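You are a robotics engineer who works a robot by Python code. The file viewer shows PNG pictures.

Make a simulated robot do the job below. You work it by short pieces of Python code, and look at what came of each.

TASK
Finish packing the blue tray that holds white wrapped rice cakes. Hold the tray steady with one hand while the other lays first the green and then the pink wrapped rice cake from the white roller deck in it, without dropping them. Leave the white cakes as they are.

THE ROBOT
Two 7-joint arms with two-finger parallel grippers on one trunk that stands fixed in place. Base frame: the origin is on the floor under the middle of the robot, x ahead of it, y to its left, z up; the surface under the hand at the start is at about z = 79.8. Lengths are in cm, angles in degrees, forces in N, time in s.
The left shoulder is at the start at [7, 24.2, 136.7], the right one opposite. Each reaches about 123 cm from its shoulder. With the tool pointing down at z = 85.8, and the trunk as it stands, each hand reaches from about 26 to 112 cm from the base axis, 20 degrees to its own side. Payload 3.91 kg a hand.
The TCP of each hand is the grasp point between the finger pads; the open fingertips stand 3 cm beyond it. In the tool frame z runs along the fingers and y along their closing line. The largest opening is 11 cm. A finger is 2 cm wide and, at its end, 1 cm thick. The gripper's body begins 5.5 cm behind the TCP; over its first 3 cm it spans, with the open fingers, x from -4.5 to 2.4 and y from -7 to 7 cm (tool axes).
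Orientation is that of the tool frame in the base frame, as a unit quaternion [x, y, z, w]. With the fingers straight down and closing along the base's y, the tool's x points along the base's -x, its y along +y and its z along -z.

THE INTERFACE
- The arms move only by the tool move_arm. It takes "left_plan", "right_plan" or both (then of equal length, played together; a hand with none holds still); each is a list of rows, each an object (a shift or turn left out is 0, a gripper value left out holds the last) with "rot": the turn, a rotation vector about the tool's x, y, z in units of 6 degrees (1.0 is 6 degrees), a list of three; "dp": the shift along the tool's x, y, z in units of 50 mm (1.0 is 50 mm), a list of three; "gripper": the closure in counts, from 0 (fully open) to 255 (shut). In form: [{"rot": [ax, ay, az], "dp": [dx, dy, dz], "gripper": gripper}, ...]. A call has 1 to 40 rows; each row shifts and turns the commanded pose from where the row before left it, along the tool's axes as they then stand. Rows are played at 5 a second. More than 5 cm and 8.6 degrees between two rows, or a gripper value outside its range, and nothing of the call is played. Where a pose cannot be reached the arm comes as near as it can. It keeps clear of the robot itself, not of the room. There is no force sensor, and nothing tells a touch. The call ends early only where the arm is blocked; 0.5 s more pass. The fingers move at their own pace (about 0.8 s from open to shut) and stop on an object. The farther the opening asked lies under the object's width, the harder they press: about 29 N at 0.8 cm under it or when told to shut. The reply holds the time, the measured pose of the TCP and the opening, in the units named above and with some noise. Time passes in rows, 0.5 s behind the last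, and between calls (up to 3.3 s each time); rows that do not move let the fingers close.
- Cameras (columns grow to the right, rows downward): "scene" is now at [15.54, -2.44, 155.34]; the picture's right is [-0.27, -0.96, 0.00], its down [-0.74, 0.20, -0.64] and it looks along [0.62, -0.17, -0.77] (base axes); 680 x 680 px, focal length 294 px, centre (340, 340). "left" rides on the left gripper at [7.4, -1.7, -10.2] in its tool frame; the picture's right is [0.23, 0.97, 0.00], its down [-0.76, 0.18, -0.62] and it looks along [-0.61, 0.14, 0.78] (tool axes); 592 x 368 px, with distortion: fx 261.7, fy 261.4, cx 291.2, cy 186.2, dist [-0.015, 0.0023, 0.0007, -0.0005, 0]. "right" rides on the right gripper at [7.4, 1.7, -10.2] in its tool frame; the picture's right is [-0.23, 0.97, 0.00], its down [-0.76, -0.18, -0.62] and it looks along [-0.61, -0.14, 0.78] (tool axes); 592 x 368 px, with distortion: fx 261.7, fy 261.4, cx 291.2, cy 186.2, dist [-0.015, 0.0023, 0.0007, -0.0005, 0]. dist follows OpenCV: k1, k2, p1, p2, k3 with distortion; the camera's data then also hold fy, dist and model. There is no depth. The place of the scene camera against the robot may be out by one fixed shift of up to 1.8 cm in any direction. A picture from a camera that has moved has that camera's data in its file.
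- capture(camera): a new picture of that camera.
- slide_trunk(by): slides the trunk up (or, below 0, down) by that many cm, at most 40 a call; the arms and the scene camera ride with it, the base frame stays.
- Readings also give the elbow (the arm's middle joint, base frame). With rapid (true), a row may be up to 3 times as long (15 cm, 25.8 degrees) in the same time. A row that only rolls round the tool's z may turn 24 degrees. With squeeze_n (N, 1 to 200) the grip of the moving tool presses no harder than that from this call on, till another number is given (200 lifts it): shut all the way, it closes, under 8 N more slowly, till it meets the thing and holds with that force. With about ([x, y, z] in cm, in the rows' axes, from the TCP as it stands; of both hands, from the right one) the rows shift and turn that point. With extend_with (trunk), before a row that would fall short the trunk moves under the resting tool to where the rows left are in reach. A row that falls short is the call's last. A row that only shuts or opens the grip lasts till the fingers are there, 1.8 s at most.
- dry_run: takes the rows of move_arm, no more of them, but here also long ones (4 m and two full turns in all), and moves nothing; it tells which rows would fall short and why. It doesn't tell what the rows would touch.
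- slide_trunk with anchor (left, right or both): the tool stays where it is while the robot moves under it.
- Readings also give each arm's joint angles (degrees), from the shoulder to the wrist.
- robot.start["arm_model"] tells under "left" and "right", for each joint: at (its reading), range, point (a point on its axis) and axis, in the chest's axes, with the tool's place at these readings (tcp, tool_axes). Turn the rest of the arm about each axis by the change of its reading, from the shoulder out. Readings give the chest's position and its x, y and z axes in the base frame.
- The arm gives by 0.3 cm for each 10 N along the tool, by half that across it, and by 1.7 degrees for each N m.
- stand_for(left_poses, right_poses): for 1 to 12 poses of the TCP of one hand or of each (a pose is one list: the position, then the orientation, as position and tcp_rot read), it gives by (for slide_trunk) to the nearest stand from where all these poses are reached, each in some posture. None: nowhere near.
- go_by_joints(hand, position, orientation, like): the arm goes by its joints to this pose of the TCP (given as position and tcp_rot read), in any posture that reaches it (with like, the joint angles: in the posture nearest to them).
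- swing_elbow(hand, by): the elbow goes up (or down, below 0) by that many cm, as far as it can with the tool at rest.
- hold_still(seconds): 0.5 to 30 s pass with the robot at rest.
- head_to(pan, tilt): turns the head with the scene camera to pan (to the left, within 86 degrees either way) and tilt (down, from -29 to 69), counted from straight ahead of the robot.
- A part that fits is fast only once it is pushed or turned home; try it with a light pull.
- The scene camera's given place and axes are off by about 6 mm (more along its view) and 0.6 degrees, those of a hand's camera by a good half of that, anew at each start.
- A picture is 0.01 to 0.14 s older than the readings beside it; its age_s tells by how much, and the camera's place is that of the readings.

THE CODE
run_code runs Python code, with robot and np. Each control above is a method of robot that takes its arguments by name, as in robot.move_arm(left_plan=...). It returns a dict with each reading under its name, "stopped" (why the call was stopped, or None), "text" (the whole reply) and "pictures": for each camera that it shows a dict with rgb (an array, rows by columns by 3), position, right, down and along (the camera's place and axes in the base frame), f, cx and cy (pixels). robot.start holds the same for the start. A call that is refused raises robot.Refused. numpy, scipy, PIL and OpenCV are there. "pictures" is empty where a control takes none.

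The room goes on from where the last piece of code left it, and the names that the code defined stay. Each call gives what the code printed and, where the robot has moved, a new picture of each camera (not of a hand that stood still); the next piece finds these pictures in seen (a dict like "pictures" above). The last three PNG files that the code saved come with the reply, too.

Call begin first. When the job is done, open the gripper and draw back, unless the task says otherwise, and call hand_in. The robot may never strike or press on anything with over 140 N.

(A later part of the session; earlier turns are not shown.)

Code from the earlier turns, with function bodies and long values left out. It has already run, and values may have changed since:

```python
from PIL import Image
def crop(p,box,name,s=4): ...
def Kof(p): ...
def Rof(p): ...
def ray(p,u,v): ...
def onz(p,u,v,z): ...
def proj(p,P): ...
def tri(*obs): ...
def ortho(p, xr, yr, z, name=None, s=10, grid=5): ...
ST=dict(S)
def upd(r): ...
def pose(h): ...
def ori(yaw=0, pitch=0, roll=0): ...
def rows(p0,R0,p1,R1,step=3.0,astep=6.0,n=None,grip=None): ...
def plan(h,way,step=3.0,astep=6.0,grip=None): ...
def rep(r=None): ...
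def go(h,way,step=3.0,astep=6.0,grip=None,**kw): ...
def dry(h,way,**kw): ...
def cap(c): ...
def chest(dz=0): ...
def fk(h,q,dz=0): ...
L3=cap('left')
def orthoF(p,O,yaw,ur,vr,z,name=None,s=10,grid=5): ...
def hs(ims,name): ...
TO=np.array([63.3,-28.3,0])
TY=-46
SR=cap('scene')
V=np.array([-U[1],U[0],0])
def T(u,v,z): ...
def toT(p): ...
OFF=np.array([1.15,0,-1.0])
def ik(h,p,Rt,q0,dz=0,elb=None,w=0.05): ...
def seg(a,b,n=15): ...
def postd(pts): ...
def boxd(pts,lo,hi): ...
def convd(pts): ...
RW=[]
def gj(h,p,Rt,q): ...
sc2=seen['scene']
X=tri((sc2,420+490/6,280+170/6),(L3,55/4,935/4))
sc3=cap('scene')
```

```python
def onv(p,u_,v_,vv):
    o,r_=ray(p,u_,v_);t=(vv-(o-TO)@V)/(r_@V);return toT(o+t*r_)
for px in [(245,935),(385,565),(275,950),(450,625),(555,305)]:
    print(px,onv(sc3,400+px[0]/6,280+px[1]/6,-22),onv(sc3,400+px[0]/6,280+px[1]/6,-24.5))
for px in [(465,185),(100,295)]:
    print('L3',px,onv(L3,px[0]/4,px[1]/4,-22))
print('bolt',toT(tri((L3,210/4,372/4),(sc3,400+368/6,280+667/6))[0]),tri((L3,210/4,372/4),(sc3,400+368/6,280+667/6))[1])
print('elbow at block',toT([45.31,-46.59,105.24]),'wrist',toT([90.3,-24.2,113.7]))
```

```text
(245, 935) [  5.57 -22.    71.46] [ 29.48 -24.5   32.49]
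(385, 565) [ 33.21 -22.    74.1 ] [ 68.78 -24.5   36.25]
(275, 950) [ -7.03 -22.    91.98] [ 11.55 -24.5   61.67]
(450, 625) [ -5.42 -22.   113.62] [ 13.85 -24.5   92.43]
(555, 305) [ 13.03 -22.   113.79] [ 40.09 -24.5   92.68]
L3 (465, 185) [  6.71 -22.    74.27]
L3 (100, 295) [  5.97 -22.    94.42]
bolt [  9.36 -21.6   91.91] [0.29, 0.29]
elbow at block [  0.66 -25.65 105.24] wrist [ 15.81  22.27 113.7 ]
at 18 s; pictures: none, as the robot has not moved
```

```python
def plated(pts): return boxd(pts,[5.5,-27,0],[28,-21,104])
def convd(pts): return boxd(pts,[-4,-20,0],[100,19,87])
print('block',plated(fk('right',[47.7, 27.1, -41.2, 79.8, 46.7, -102.7, 30.3],-8)[2]))
qs=np.array([5,30,0,128,43,-108,-18.])
for dz in (0,-10,-15):
  for pit in (10,20,30):
   for v in (-2,2):
    Rt=ori(44,pit,-4);p=T(0.35,v,84.5)-3*Rt.apply([0,0,1])
    for e in ([10,-35,60],):
        q,err,pts=ik('right',p,Rt,qs,dz-8,np.array(e),0.01)
        print(dz,pit,v,q.round(),'err %.2f'%err,'elbow',pts[3].round(),'wrist',toT(pts[5]+OFF).round(),'post %.1f conv %.1f plate %.1f'%(postd(pts),convd(pts),plated(pts)))
```

```text
block 4.152557093356776
0 10 -2 [   2.   11.    2.  120.   16. -112.  -37.] err 0.00 elbow [ 13. -34.  83.] wrist [ -1.  -6. 106.] post 21.8 conv 14.3 plate 15.0
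0 10 2 [   6.    8.   -1.  117.   13. -112.  -37.] err 0.00 elbow [ 16. -32.  83.] wrist [ -1.  -2. 106.] post 24.3 conv 14.2 plate 17.5
0 20 -2 [  -1.    8.    7.  122.   21. -105.  -41.] err 0.00 elbow [ 10. -32.  83.] wrist [ -1. -10. 105.] post 19.6 conv 14.4 plate 13.0
0 20 2 [   2.    8.    3.  119.   20. -104.  -37.] err 0.00 elbow [ 13. -32.  83.] wrist [ -1.  -6. 105.] post 22.3 conv 14.0 plate 15.5
0 30 -2 [ -4.   7.  10. 123.  28. -96. -42.] err 0.00 elbow [  7. -31.  83.] wrist [ -1. -13. 104.] post 17.2 conv 13.9 plate 10.4
0 30 2 [ -1.   8.   6. 120.  27. -95. -39.] err 0.00 elbow [ 10. -32.  83.] wrist [ -1.  -9. 104.] post 20.0 conv 13.5 plate 13.3
-10 10 -2 [  11.   34.  -12.  126.   40. -112.  -11.] err 0.01 elbow [ 20. -54.  83.] wrist [ -1.  -6. 106.] post 17.0 conv 11.0 plate 10.7
-10 10 2 [  16.   32.  -17.  123.   39. -112.   -9.] err 0.01 elbow [ 23. -52.  83.] wrist [ -1.  -2. 106.] post 17.3 conv 9.1 plate 11.1
-10 20 -2 [   5.   18.    2.  128.   31. -112.  -27.] err 0.00 elbow [ 15. -41.  76.] wrist [ -1. -10. 105.] post 18.9 conv 10.3 plate 12.2
-10 20 2 [   9.   16.   -1.  125.   29. -112.  -26.] err 0.00 elbow [ 19. -39.  76.] wrist [ -1.  -6. 105.] post 21.0 conv 9.3 plate 14.2
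-10 30 -2 [   2.    9.   11.  129.   31. -107.  -36.] err 0.00 elbow [ 13. -34.  73.] wrist [ -1. -13. 104.] post 17.2 conv 10.8 plate 10.4
-10 30 2 [   5.    9.    6.  127.   29. -106.  -33.] err 0.00 elbow [ 15. -34.  74.] wrist [ -1.  -9. 104.] post 19.9 conv 10.1 plate 13.2
-15 10 -2 [  17.   40.  -17.  128.   49. -112.   -3.] err 0.01 elbow [ 23. -58.  82.] wrist [ -1.  -6. 106.] post 14.8 conv 10.8 plate 9.0
-15 10 2 [  22.   38.  -21.  125.   48. -112.   -2.] err 0.01 elbow [ 27. -57.  83.] wrist [ -1.  -2. 106.] post 14.6 conv 9.0 plate 8.8
-15 20 -2 [   9.   28.   -2.  130.   41. -112.  -16.] err 0.01 elbow [ 19. -49.  75.] wrist [ -1. -10. 105.] post 17.4 conv 9.1 plate 10.9
-15 20 2 [  13.   26.   -7.  127.   39. -112.  -15.] err 0.01 elbow [ 22. -47.  75.] wrist [ -1.  -6. 105.] post 18.5 conv 7.0 plate 12.0
-15 30 -2 [   6.   12.   10.  132.   35. -112.  -31.] err 0.00 elbow [ 16. -36.  69.] wrist [ -1. -13. 103.] post 17.2 conv 9.0 plate 10.4
-15 30 2 [   9.   11.    6.  129.   31. -111.  -30.] err 0.00 elbow [ 19. -35.  70.] wrist [ -1.  -9. 103.] post 19.8 conv 8.3 plate 13.1
at 18 s; pictures: none, as the robot has not moved
```

```python
RH=ori(44,22,-3)
pH=T(0.35,0,84.5)-3*RH.apply([0,0,1]);print(pH)
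hov=pH+[0,0,6+23]
way=[(np.array([87,-18,107.]),ori(3,6),[42,-40,112]),
     (np.array([80,-15,110.]),ori(10,16),[35,-36,105]),
     (np.array([72,-20,113.]),ori(25,24),[27,-38,100]),
     (hov,RH,[18,-46,98])]
q=np.array(ST['right_joint angles']);RW=[]
for p,Rt,e in way:
    q1,err,pts=ik('right',p,Rt,q,0,np.array(e),0.01)
    I=[fk('right',q+(q1-q)*s) for s in np.linspace(0,1,11)]
    print(q1.round(),'err %.2f'%err,'elbow',pts[3].round(),'post',np.array([postd(i[2]) for i in I[::2]]).round(),'plate',np.array([plated(i[2]) for i in I[::2]]).round(),'conv %.1f'%min(convd(i[2]) for i in I),'minz %.1f'%min(i[0][2] for i in I))
    RW.append((p,Rt,q1));q=q1
print([ np.array((postd(fk('right',q,d)[2]),convd(fk('right',q,d)[2]),plated(fk('right',q,d)[2]))) for d in (0,-12,-23,-29)])
```

```text
[ 62.63 -29.22  87.28]
[  42.   21.  -33.   90.   37. -109.   30.] err 0.00 elbow [ 44. -42. 109.] post [10. 11. 12. 13. 14. 15.] plate [10. 10. 10. 10. 10. 10.] conv 22.0 minz 104.0
[  32.   16.  -24.  106.   25. -112.   21.] err 0.00 elbow [ 38. -38. 102.] post [15. 16. 17. 19. 20. 21.] plate [10. 11. 12. 13. 14. 15.] conv 17.0 minz 108.0
[  22.   17.  -13.  120.   28. -112.    2.] err 0.00 elbow [ 30. -39.  98.] post [21. 22. 22. 22. 23. 23.] plate [15. 16. 16. 17. 17. 18.] conv 17.0 minz 111.0
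[  17.   33.   -6.  131.   50. -112.   -7.] err 0.00 elbow [ 24. -53. 102.] post [23. 21. 19. 18. 17. 16.] plate [18. 17. 16. 15. 16. 16.] conv 18.8 minz 114.0
[array([15.66, 28.52, 16.48]), array([15.66, 19.51, 11.27]), array([15.66, 11.25,  9.46]), array([15.66,  6.77,  9.46])]
at 18 s; pictures: none, as the robot has not moved
```

```python
RH=ori(44,27,-3)
pH=T(0.35,1.5,84.5)-3*RH.apply([0,0,1]);print(pH)
hov=pH+[0,0,6+23]
q1,err,pts=ik('right',hov,RH,RW[2][2],0,np.array([18,-42,95]),0.01);print(q1.round(),err,pts[3])
print([ np.array((postd(fk('right',q1,d)[2]),convd(fk('right',q1,d)[2]),plated(fk('right',q1,d)[2]))) for d in (0,-12,-23,-29)])
RW[3]=(hov,RH,q1)
def gj(h,p,Rt,q):
    r=upd(robot.go_by_joints(hand=h,position=[float(x) for x in p],orientation=Rt.as_quat().tolist(),like=[float(x) for x in q]))
    pts=fk(h,ST[h+'_joint angles'])[2]
    print(h,ST[h+'_position'],ST[h+'_joint angles'],ST[h+'_elbow'],'post %.1f conv %.1f plate %.1f'%(postd(pts),convd(pts),plated(pts)),r['stopped'])
    return r
# left hand out of the way first
go('left',[([85,15,124],ori(10,5))])
for w in RW[:2]:
    r=gj('right',*w)
    if r['stopped'] or np.linalg.norm(np.array(ST['right_joint angles'])-w[2])>15: break
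```

```text
[ 63.53 -28.34  87.17]
[  15.   26.   -2.  131.   45. -112.  -13.] 0.0022853911827350063 [ 23.42 -47.69  98.31]
[array([17.27, 25.27, 16.86]), array([17.27, 16.85, 12.61]), array([17.27,  9.2 , 10.77]), array([17.27,  5.18, 10.77])]
right [86.9, -18.05, 107.15] [45.6, 25.5, -39.7, 90.1, 43.4, -105.6, 34.0] [44.61, -45.44, 111.59] post 11.5 conv 25.0 plate 9.6 None
right [79.91, -14.85, 110.04] [43.7, 31.6, -44.5, 105.7, 44.0, -100.1, 37.8] [41.84, -50.34, 111.61] post 10.2 conv 27.1 plate 9.9 None
at 22 s; pictures: scene, right, left
```

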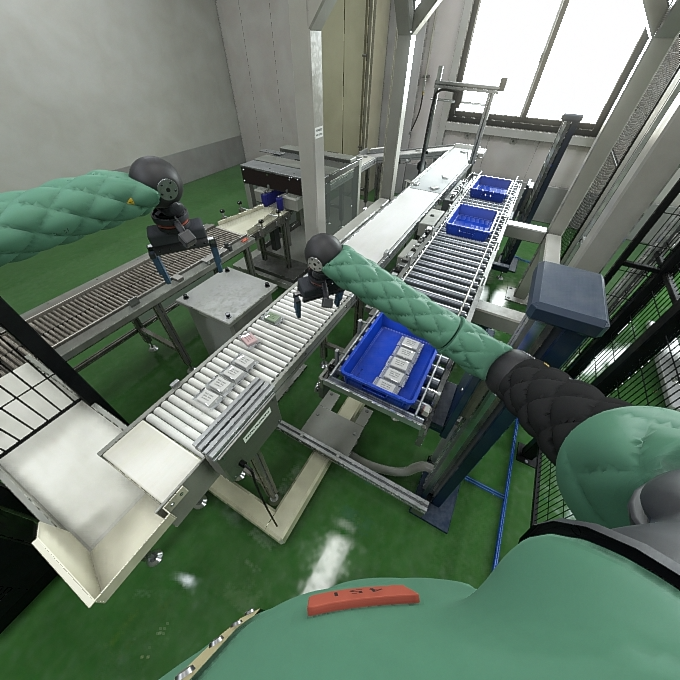

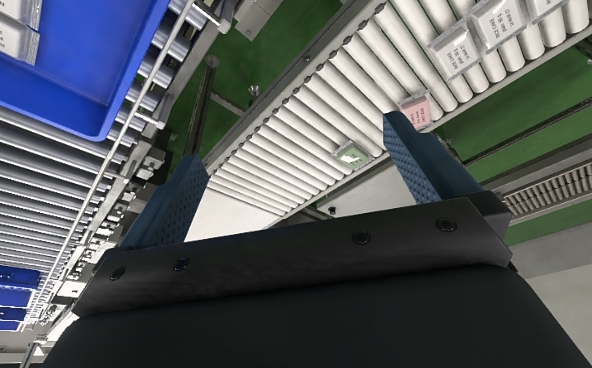

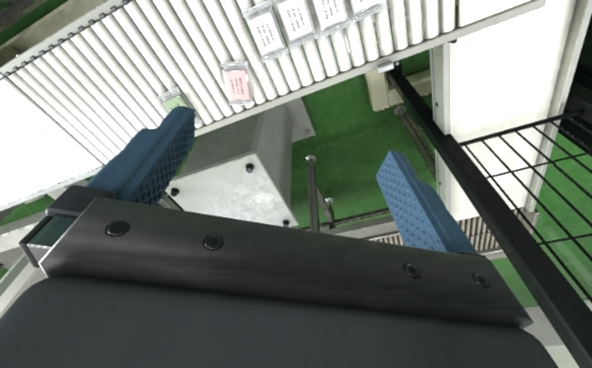

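```python
def st(h='right'):
    pts=fk(h,ST[h+'_joint angles'])[2]
    print(h,ST[h+'_position'],ST[h+'_joint angles'],ST[h+'_elbow'],'post %.1f conv %.1f plate %.1f'%(postd(pts),convd(pts),plated(pts)),ST['stopped'])
p,Rt=pose('right');q=np.array(ST['right_joint angles'])
for ez in (109,106,103):
    q1,err,pts=ik('right',p,Rt,q,0,np.array([40-(109-ez)*.45,-48+(109-ez)*1.5,ez]),0.01);print(q1.round(),pts[3],postd(pts),plated(pts))
for i in range(3):
    r=upd(robot.swing_elbow(hand='right',by=-3));st()
    if r['stopped']:break
print(r['text'])
```

```text
[  40.   28.  -39.  106.   40. -104.   34.] [ 40.89 -47.66 109.03] 12.64490926024314 9.108209215630074
[  36.   23.  -32.  106.   34. -108.   29.] [ 39.58 -43.6  105.5 ] 16.21730866004593 11.092540021245503
[  33.   18.  -26.  106.   28. -111.   22.] [ 38.34 -38.99 102.54] 20.259635108652773 14.320643108048166
right [79.91, -14.94, 110.09] [40.1, 28.2, -38.9, 105.9, 39.7, -103.3, 34.0] [40.32, -47.62, 108.83] post 12.7 conv 23.8 plate 9.1 None
right [79.88, -14.9, 110.14] [36.9, 24.3, -33.3, 105.9, 35.2, -106.5, 29.7] [39.72, -44.44, 106.14] post 15.6 conv 20.7 plate 10.6 None
right [79.83, -14.91, 110.14] [33.0, 17.9, -25.7, 105.9, 27.6, -110.5, 22.6] [38.24, -39.26, 102.44] post 20.2 conv 17.5 plate 14.2 None
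clock: 24.8
left_position: [84.81, 14.83, 123.93]
left_tcp_rot: [-0.086, 0.995, 0.003, 0.041]
left_finger_gap: 10.99
left_joint angles: [85.5, 37.8, -84.3, 95.5, -98.1, 91.1, -112.8]
left_elbow: [51.71, 54.36, 140.83]
right_position: [79.83, -14.91, 110.14]
right_tcp_rot: [-0.087, 0.986, 0.013, 0.139]
right_finger_gap: 11.0
right_joint angles: [33.0, 17.9, -25.7, 105.9, 27.6, -110.5, 22.6]
right_elbow: [38.24, -39.26, 102.44]
trunk travel left (down, up): [-88.8, 5.2]
chest position: [1.54, 0.23, 144.2]
chest axes: [[0.9999, -0.0001, -0.0103], [0.0001, 1.0, -0.0014], [0.0103, 0.0014, 0.9999]]
head pan, tilt: [-15.5, 45.0]
at 25 s; pictures: scene
```

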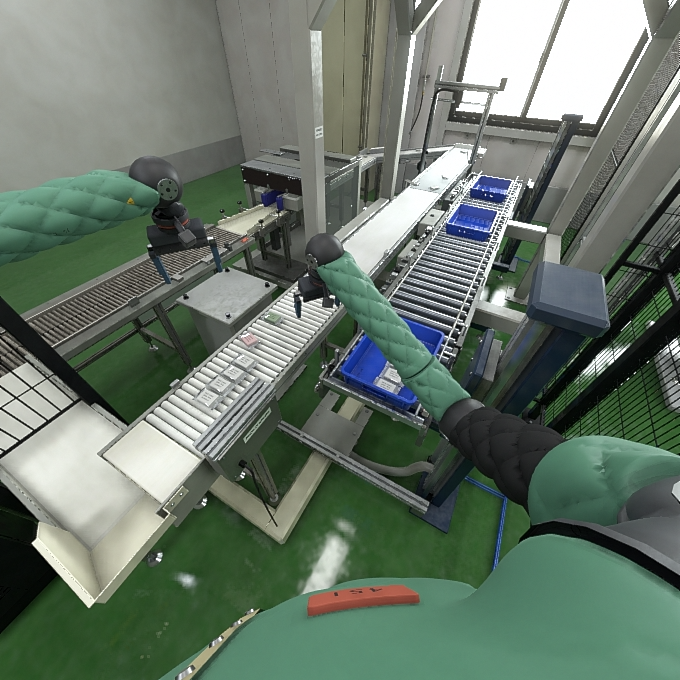

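```python
sc4=seen['scene'];crop(sc4,(420,290,540,450),'a.png',6)
for p,Rt in [([76,-17,110],ori(18,22)),([72,-20,110],ori(26,27)),([68,-24,110],ori(35,28,-2))]:
    r=go('right',[(p,Rt)],step=2,astep=4);st()
    pts=fk('right',ST['right_joint angles'])[2]
    if r['stopped'] or plated(pts)<11: break
```

```text
right [76.14, -17.02, 109.9] [28.1, 22.4, -24.4, 113.4, 30.0, -105.0, 16.9] [33.59, -43.49, 101.3] post 19.3 conv 19.1 plate 14.0 None
right [72.01, -20.13, 110.08] [22.2, 27.6, -20.7, 120.2, 35.4, -98.7, 9.9] [28.43, -48.62, 100.54] post 18.5 conv 22.2 plate 14.2 None
right [68.26, -23.77, 109.79] [17.4, 33.3, -17.5, 124.5, 41.1, -95.6, 3.0] [24.0, -52.8, 101.76] post 17.1 conv 25.8 plate 14.6 None
at 29 s; pictures: scene, right, a.png
```

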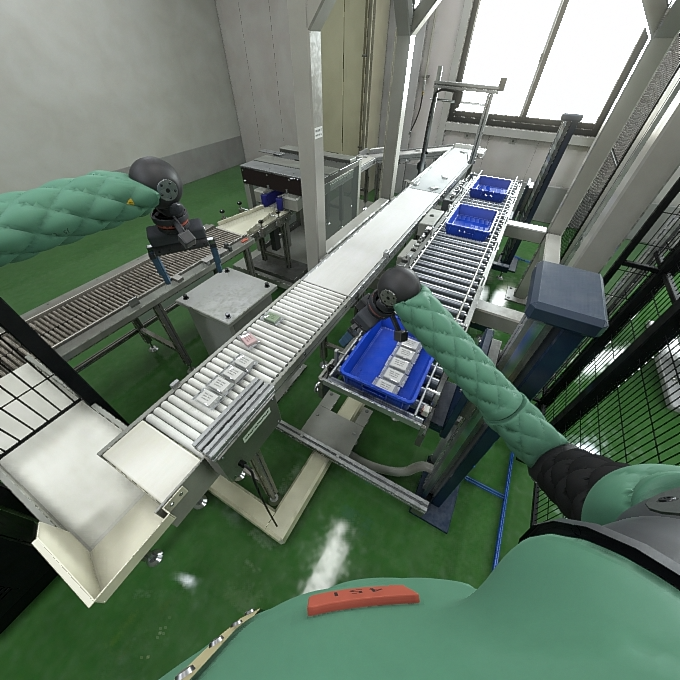

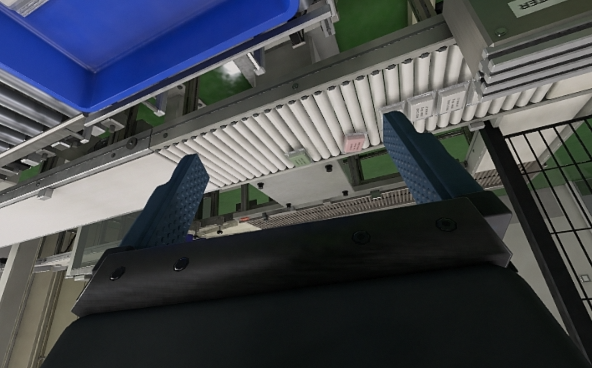

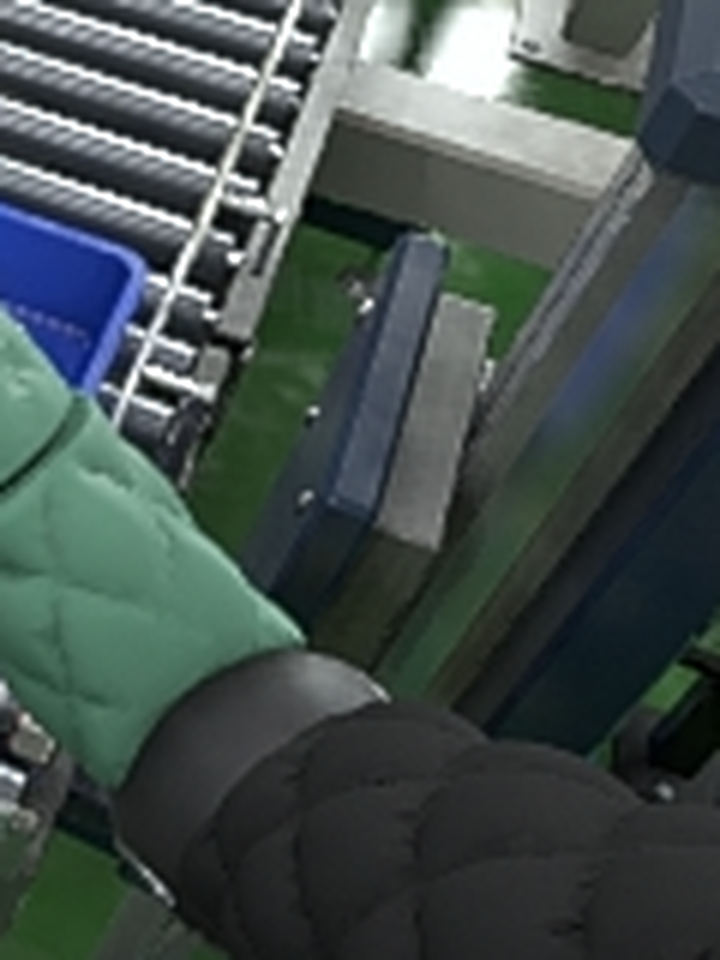

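```python
r=go('right',[(pH+[0,0,23],RH)],step=2,astep=4);st()
def grasp_pose(c,yaw,pit,ztip,rol=0):
    Rt=ori(yaw,pit,rol);return np.array([c[0],c[1],ztip])-3*Rt.apply([0,0,1]),Rt
for d in (23,26):
  for pit in (20,25,30):
    p,Rt=grasp_pose([111.2,-1.2],45,pit,80.6)
    print(d,pit);dry('left',[(p+[0,0,d+10],Rt),(p+[0,0,d],Rt)],step=4,astep=8)
```

```text
right [63.27, -28.51, 110.07] [11.3, 39.9, -11.7, 128.5, 50.1, -93.5, -6.1] [18.72, -58.41, 103.83] post 15.0 conv 30.8 plate 16.7 None
23 20
left hand would fall short: row 10, 11 (row 10: the arm is stretched; short by 2.2 cm and 0.0 degrees; the last pose is in reach with the trunk moved by -10.0 cm; with extend_with the robot looks for a place from which the rows are in reach)
23 25
left hand would fall short: row 11 (row 11: the arm is stretched; short by 2.2 cm and 0.0 degrees; the last pose is in reach with the trunk moved by -5.0 cm; with extend_with the robot looks for a place from which the rows are in reach)
23 30
every row is in reach
26 20
left hand would fall short: row 11 (row 11: the arm is stretched; short by 3.0 cm and 0.0 degrees; the last pose is in reach with the trunk moved by -5.0 cm; with extend_with the robot looks for a place from which the rows are in reach)
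26 25
every row is in reach
26 30
every row is in reach
at 30 s; pictures: scene, right
```

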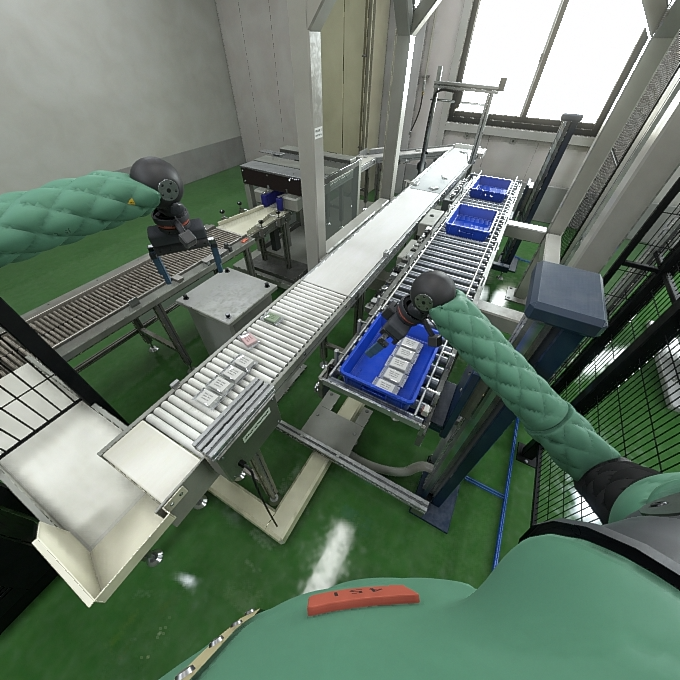

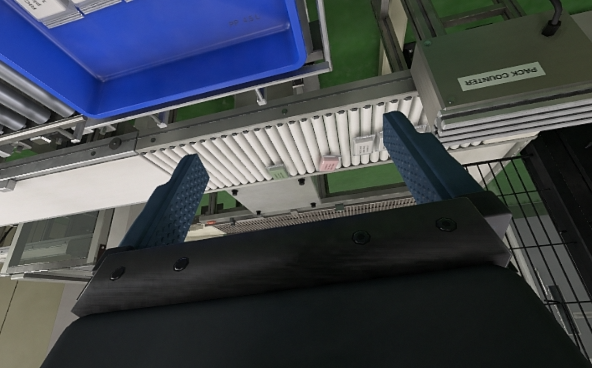

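```python
def convd(pts): return min(boxd(pts,[-4.5,-20,0],[100,19,83]),boxd(pts,[-3,-17,0],[100,17,87]))
D=27
q=np.array(ST['right_joint angles'])
for e in ([18,-60,108],[19,-55,102],[19,-50,97],[19,-40,92]):
    q1,err,pts=ik('right',pH+[0,0,D],RH,q,0,np.array(e),0.01)
    pts=fk('right',q1,-D)[2];print(q1.round(),pts[3],toT(pts[3]),'post %.1f conv %.1f plate %.1f'%(postd(pts),convd(pts),plated(pts)))
```

```text
[ 17.  43. -14. 130.  54. -95.  -1.] [ 21.78 -60.8   79.97] [ -5.46 -52.44  79.97] post 14.0 conv 11.8 plate 8.2
[  15.   35.   -8.  130.   50. -103.   -7.] [ 21.64 -55.    75.03] [ -9.74 -48.51  75.03] post 15.6 conv 9.8 plate 9.4
[  14.   28.   -4.  130.   46. -108.  -12.] [ 21.82 -49.35  71.54] [-13.67 -44.46  71.54] post 17.0 conv 8.3 plate 10.6
[  13.   23.   -1.  130.   42. -112.  -16.] [ 22.11 -45.34  69.66] [-16.36 -41.47  69.66] post 18.0 conv 7.7 plate 11.3
at 30 s; pictures: none, as the robot has not moved
```

```python
D=26
RH=ori(44,27,-6)
pH=T(0.35,1.5,84.6)-3*RH.apply([0,0,1]);print(pH)
r=go('right',[(pH+[0,0,D],RH)],step=2,astep=4,grip=150);st()
dz=99.5-ST['right_elbow'][2]
r=upd(robot.swing_elbow(hand='right',by=dz));st()
q=ST['right_joint angles']
for d in (-10,-18,-26):
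    pts=fk('right',q,d)[2];print(d,'post %.1f conv %.1f plate %.1f'%(postd(pts),convd(pts),plated(pts)))
```

```text
[ 63.43 -28.23  87.26]
right [63.53, -28.28, 113.32] [14.3, 40.3, -12.7, 130.7, 48.0, -96.4, -3.3] [20.69, -58.55, 104.68] post 15.6 conv 33.5 plate 17.6 None
right [63.44, -28.13, 113.44] [12.4, 31.1, -6.5, 130.6, 43.2, -103.5, -10.4] [20.43, -51.84, 99.86] post 17.5 conv 29.7 plate 17.2 None
-10 post 17.5 conv 22.0 plate 13.2
-18 post 17.5 conv 15.7 plate 11.4
-26 post 17.5 conv 9.5 plate 11.2
at 32 s; pictures: scene, right
```

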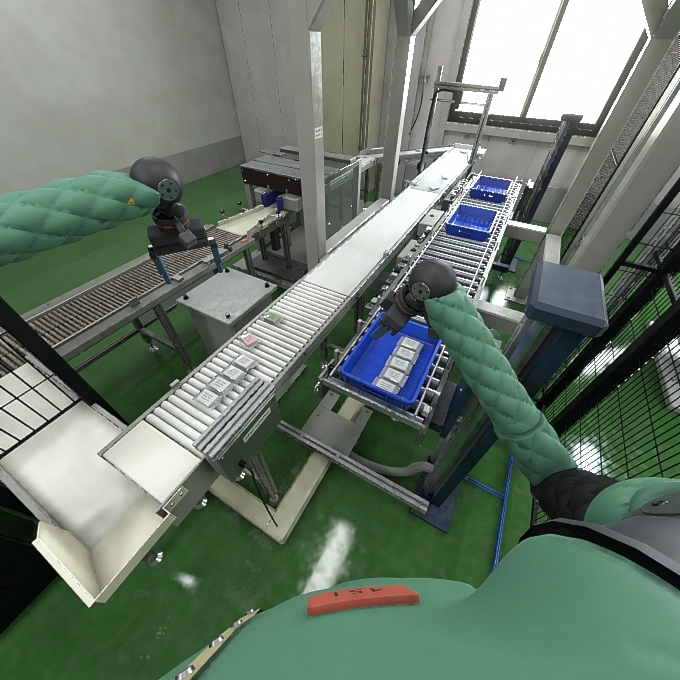

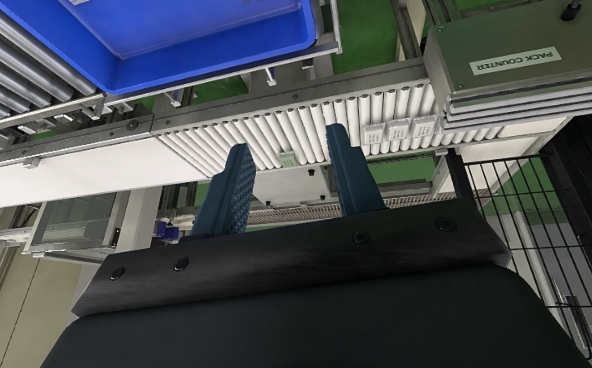

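```python
r=upd(robot.slide_trunk(by=-10));st()
R1=cap('right')
if not r['stopped']:
    r=upd(robot.slide_trunk(by=-9));st()
rep();R2=cap('right');sc5=cap('scene');crop(sc5,(300,220,600,520),'a.png',3)
crop(R2,(100,0,450,220),'b.png',3)
```

```text
right [63.58, -28.16, 103.41] [12.5, 30.8, -6.3, 130.6, 42.9, -103.7, -10.7] [20.5, -51.6, 89.52] post 17.4 conv 21.8 plate 13.1 None
right [63.47, -28.27, 94.42] [12.4, 30.9, -6.4, 130.4, 42.9, -103.5, -10.7] [20.54, -51.61, 80.57] post 17.4 conv 14.9 plate 11.2 None
left [ 84.67  14.7  104.93] z-axis [ 0.08  0.02 -1.  ] y-axis [-0.17  0.99  0.  ] gap 10.99 J [85.6, 37.6, -84.7, 95.1, -98.0, 90.8, -113.1] elbow [52.18, 54.25, 122.26]
right [ 63.47 -28.27  94.42] z-axis [ 0.4   0.23 -0.89] y-axis [-0.66  0.75 -0.1 ] gap 4.57 J [12.4, 30.9, -6.4, 130.4, 42.9, -103.5, -10.7] elbow [20.54, -51.61, 80.57]
clock 35.8 stopped None chest [1.13, -0.05, 125.33]
at 36 s; pictures: scene, right, left, a.png, b.png
```

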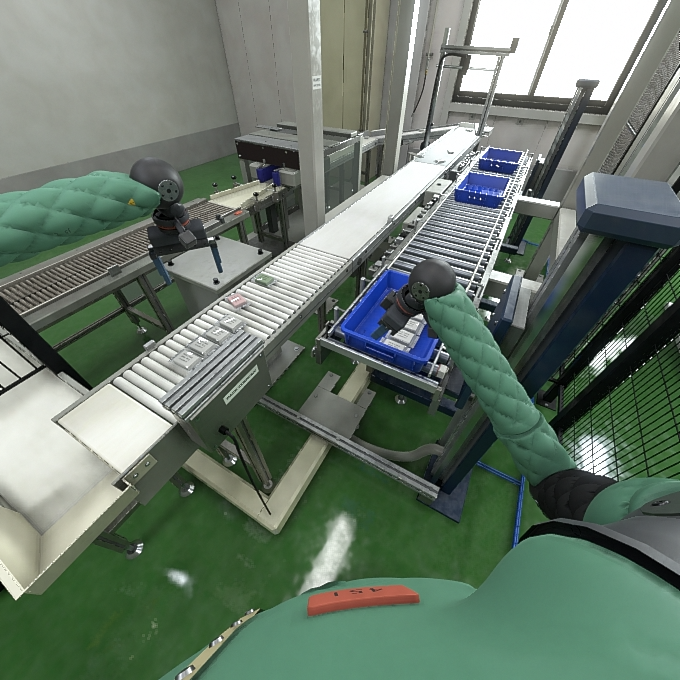

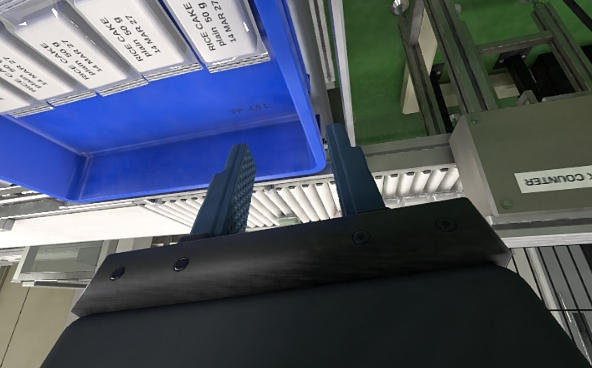

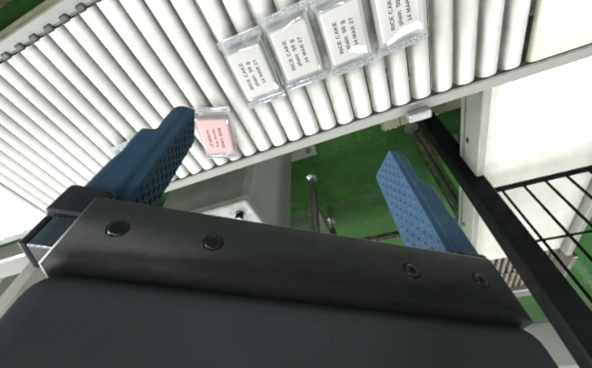

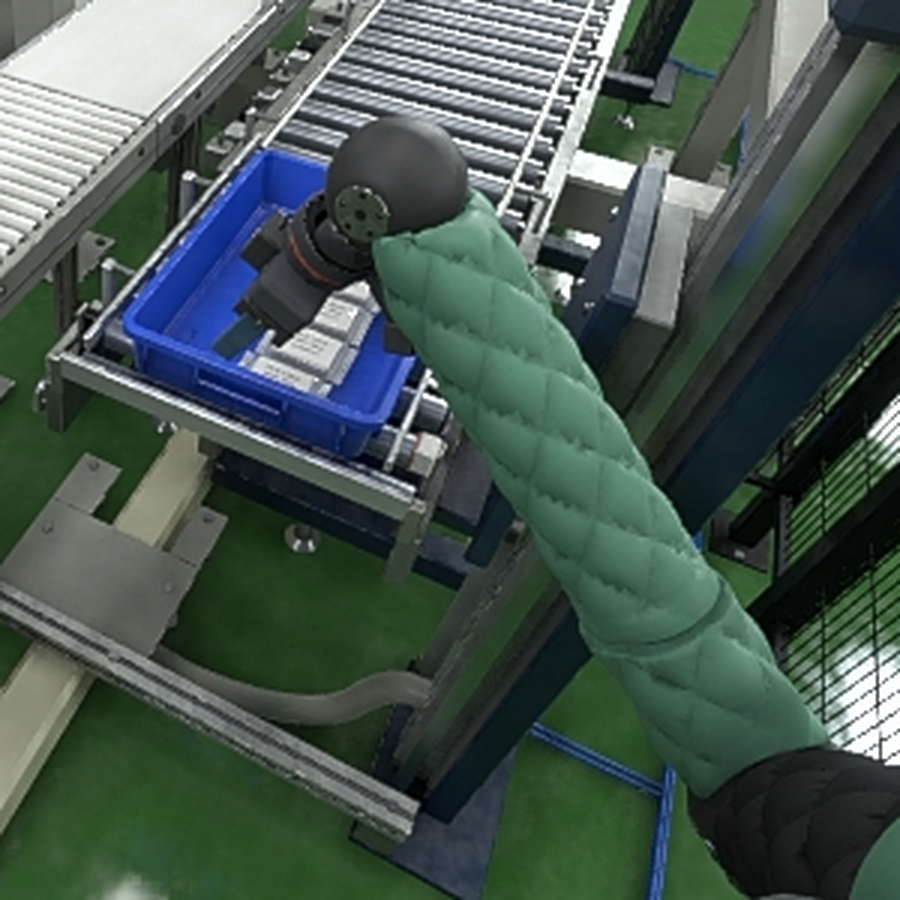

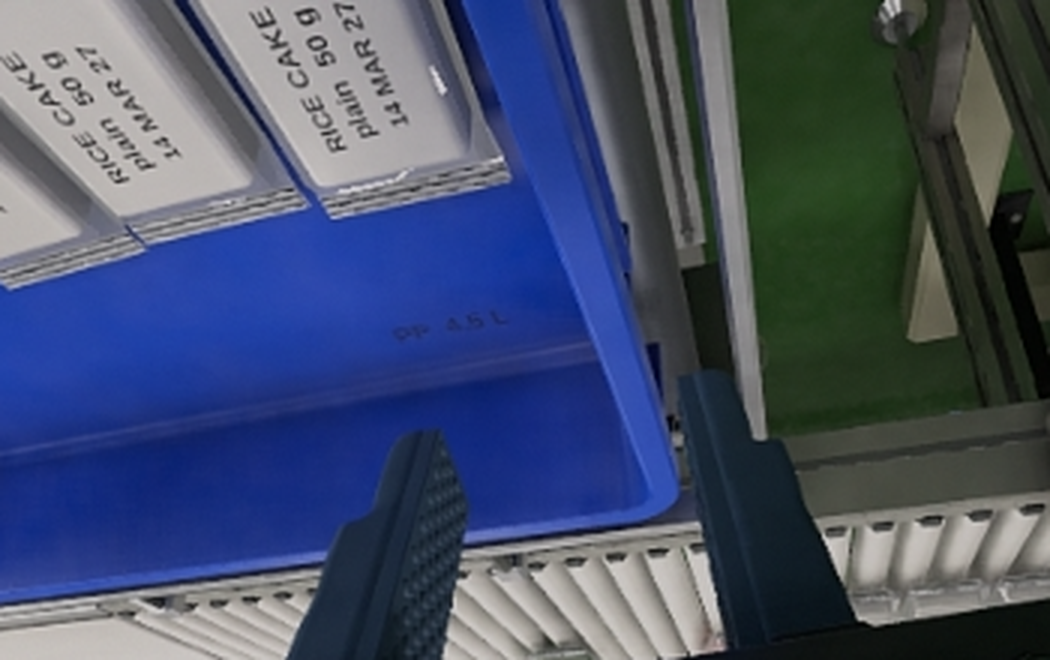

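```python
hs([orthoF(p,TO,TY,(-6,16),(-6,18),86.6,s=22,grid=2) for p in (R2,R1,L3)],'a.png')
hs([orthoF(p,TO,TY,(-6,16),(-6,18),80.4,s=22,grid=2) for p in (R2,R1,L3)],'b.png')
```

```text
at 36 s; pictures: a.png, b.png
```

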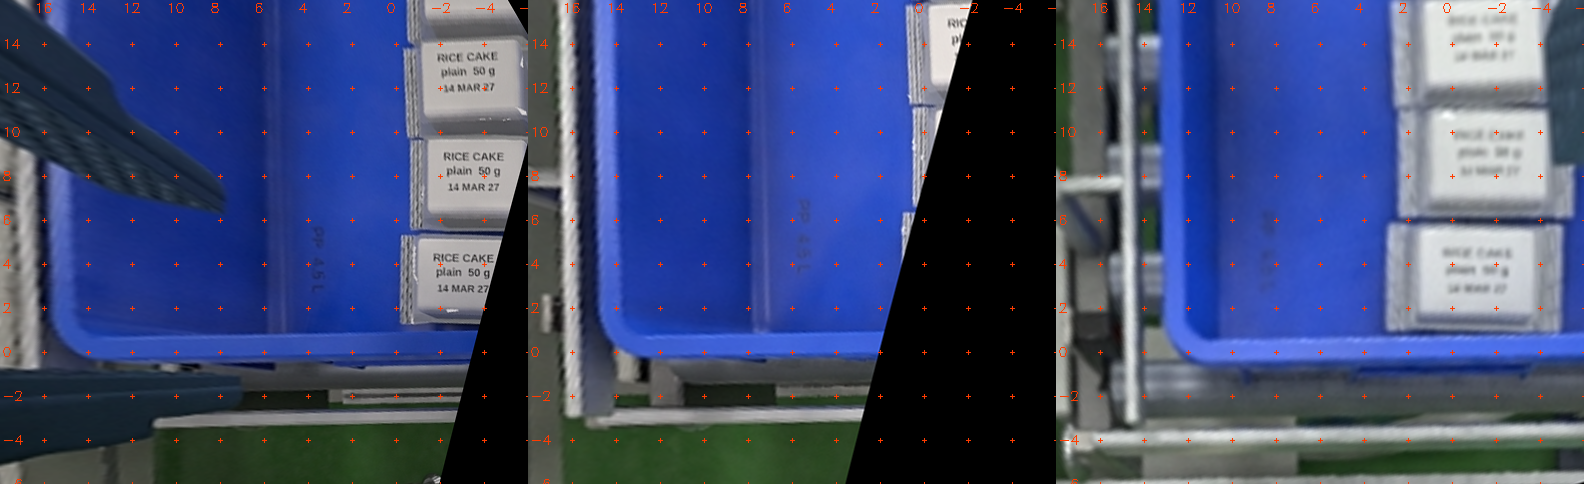

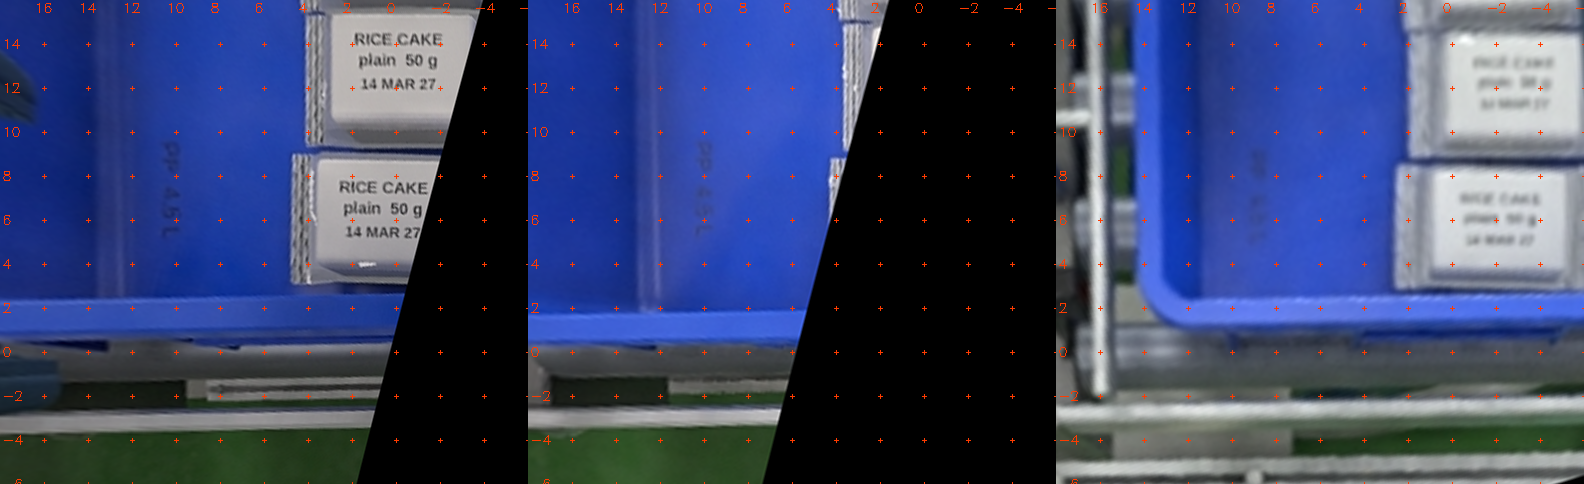

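```python
r=upd(robot.slide_trunk(by=-3.5));st()
if not r['stopped']:
    r=upd(robot.slide_trunk(by=-3.0));st()
print(toT(pose('right')[0]))
R3=cap('right');sc6=cap('scene');crop(sc6,(300,220,600,520),'a.png',3)
crop(R3,(120,0,460,260),'b.png',3)
```

```text
right [63.38, -28.15, 90.95] [12.5, 30.8, -6.4, 130.4, 42.9, -103.6, -10.7] [20.71, -51.38, 77.27] post 17.5 conv 12.1 plate 11.2 None
right [63.51, -28.27, 87.9] [12.4, 30.8, -6.4, 130.3, 42.8, -103.4, -10.8] [20.38, -51.46, 74.21] post 17.6 conv 9.9 plate 11.2 None
[ 0.12  0.17 87.9 ]
at 38 s; pictures: scene, right, left, a.png, b.png
```

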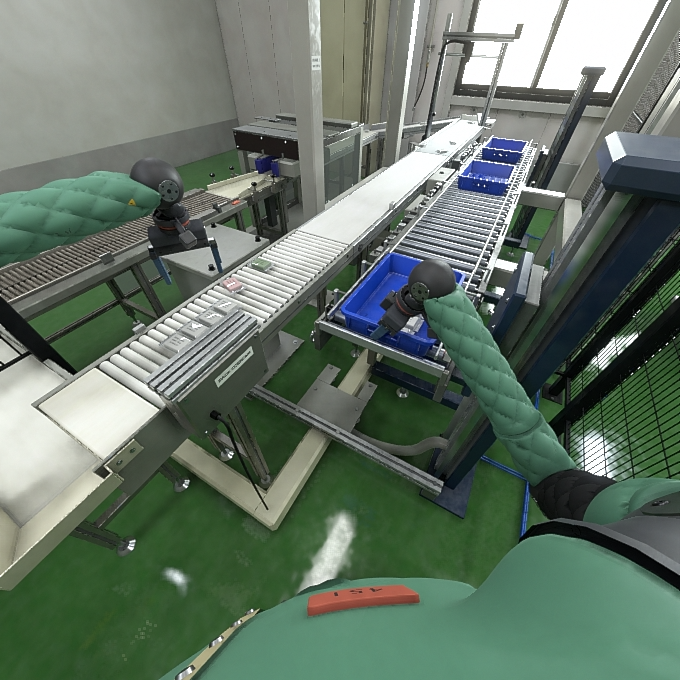

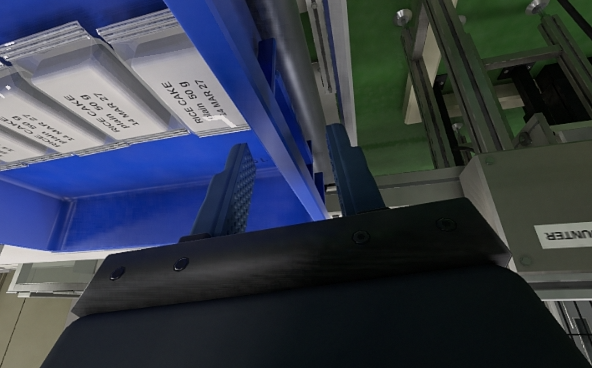

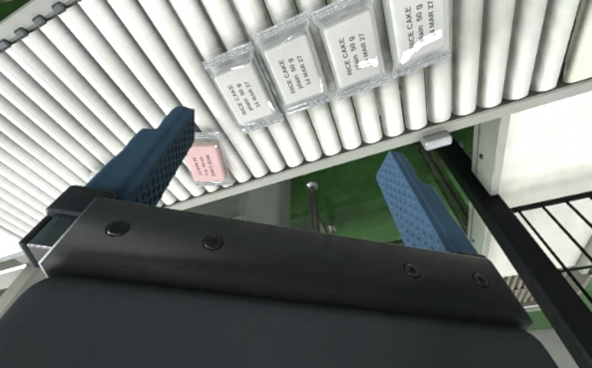

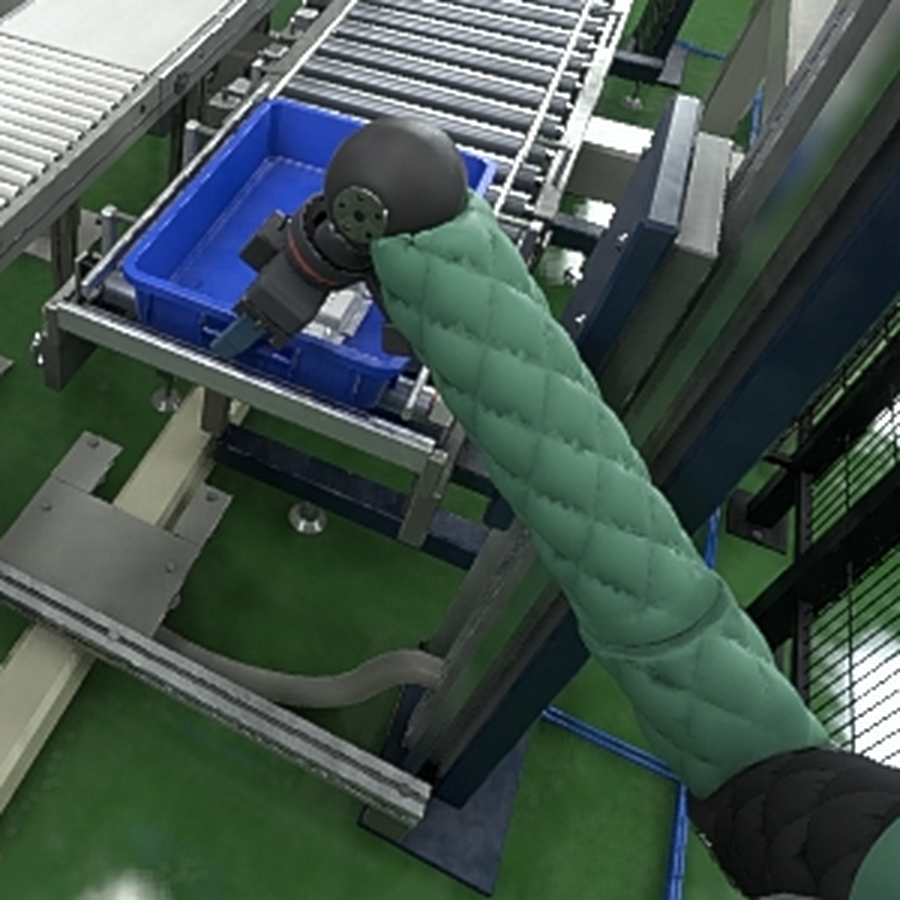

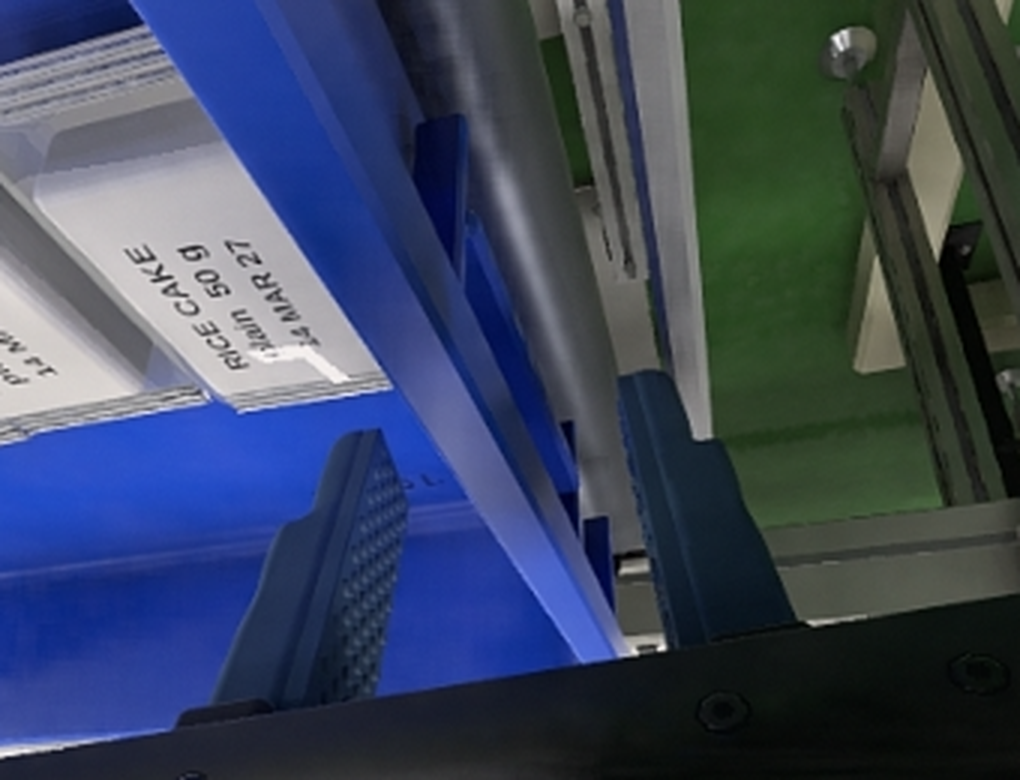

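```python
r=upd(robot.move_arm(right_plan=[{'gripper':185},{'gripper':205},{'gripper':255},{'gripper':255}],squeeze_n=20));st();print(ST['right_finger_gap'])
R4=cap('right');hs([np.array(Image.fromarray(p['rgb']).crop((100,0,420,260)).resize((800,650),Image.LANCZOS)) for p in (R3,R4)],'a.png')
```

```text
right [63.54, -28.24, 87.87] [12.6, 30.8, -6.3, 129.9, 43.8, -104.0, -10.8] [20.73, -51.67, 74.2] post 17.3 conv 9.7 plate 11.0 None
1.2
at 40 s; pictures: scene, right, a.png
```

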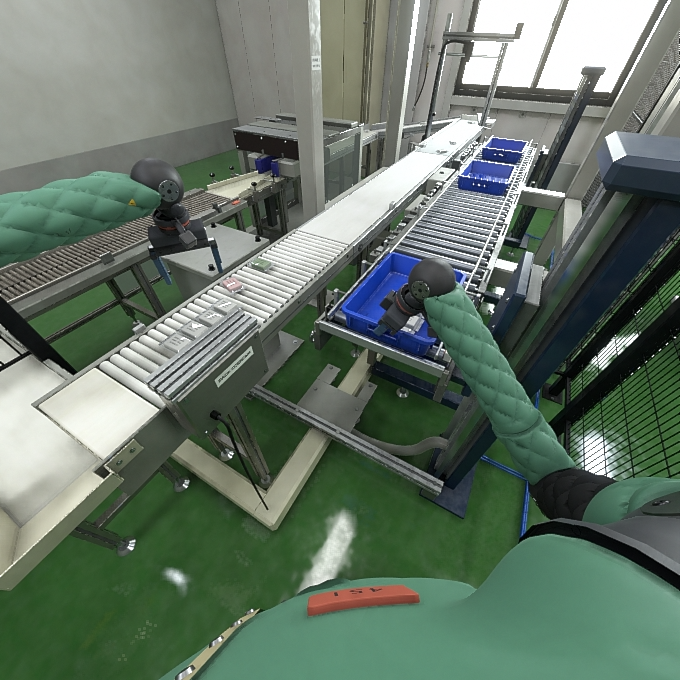

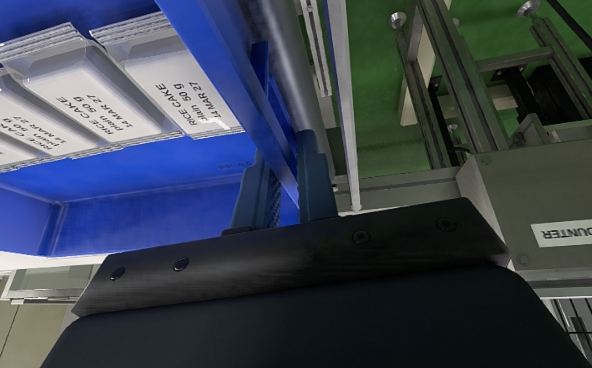

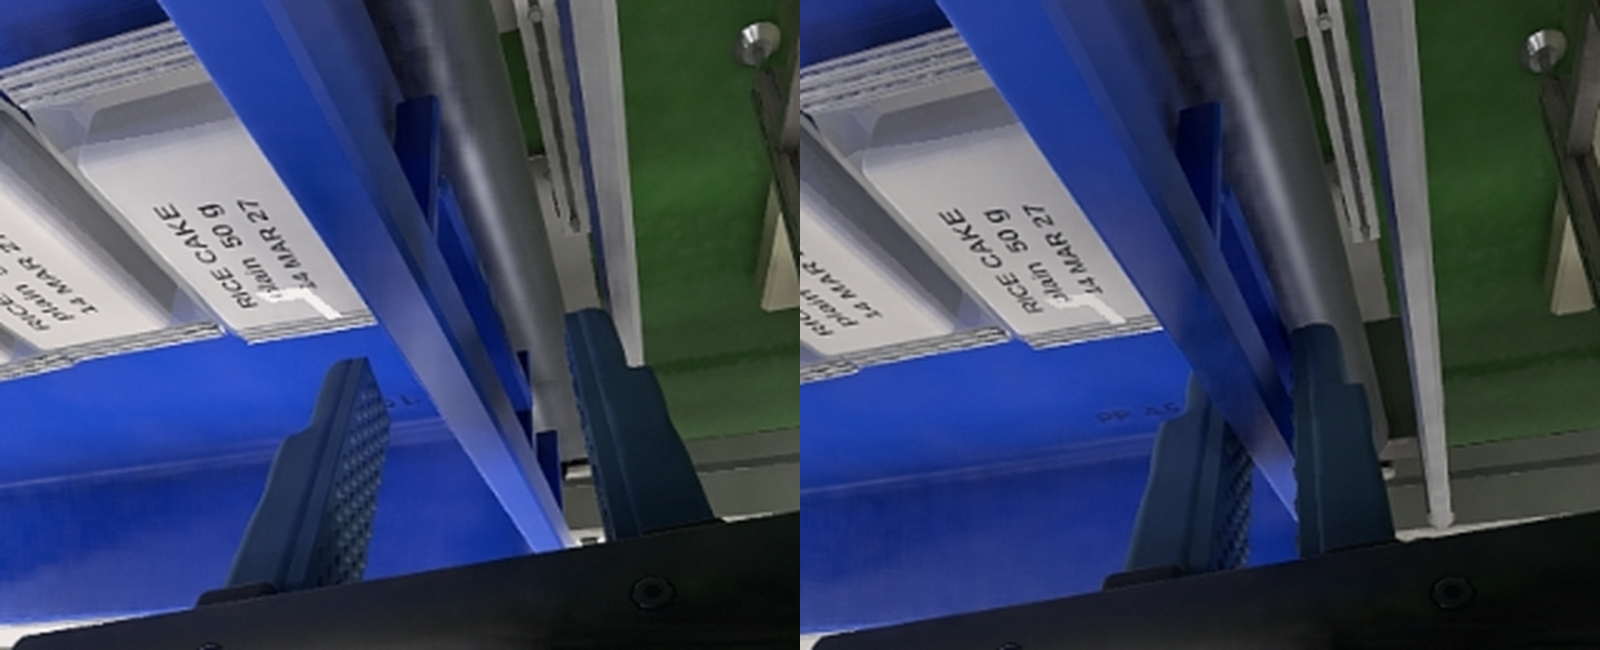

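```python
def armgap():
    a=fk('left',ST['left_joint angles']);b=fk('right',ST['right_joint angles'])
    A=np.vstack([seg(a[2][3],a[2][5],30),seg(a[2][5],a[0])]);B=np.vstack([seg(b[2][3],b[2][5],30),seg(b[2][5],b[0])])
    return np.linalg.norm(A[:,None]-B[None],axis=2).min()
w=[([87,5,104],ori(-5,5)),(T(18,20,104),ori(-46,8))]
dry('left',w+[(T(24,7,100),ori(-46,12)),(T(26.5,7,85),ori(-46,30))])
r=go('left',w);rep();print(armgap())
L4=cap('left');crop(L4,(60,0,460,240),'a.png',3)
```

```text
every row is in reach
left [ 90.32 -27.35 103.89] z-axis [ 0.1  -0.1  -0.99] y-axis [0.72 0.7  0.  ] gap 10.99 J [90.2, -3.5, -84.3, 58.8, -95.7, 86.7, -163.8] elbow [60.88, 16.9, 119.88]
right [ 63.49 -28.26  87.89] z-axis [ 0.39  0.24 -0.89] y-axis [-0.66  0.74 -0.08] gap 1.18 J [12.9, 30.7, -6.6, 130.1, 43.5, -104.2, -10.5] elbow [21.09, -51.46, 74.33]
clock 43.7 stopped None chest [1.2, -0.37, 118.81]
31.012505178846343
at 44 s; pictures: scene, left, a.png
```

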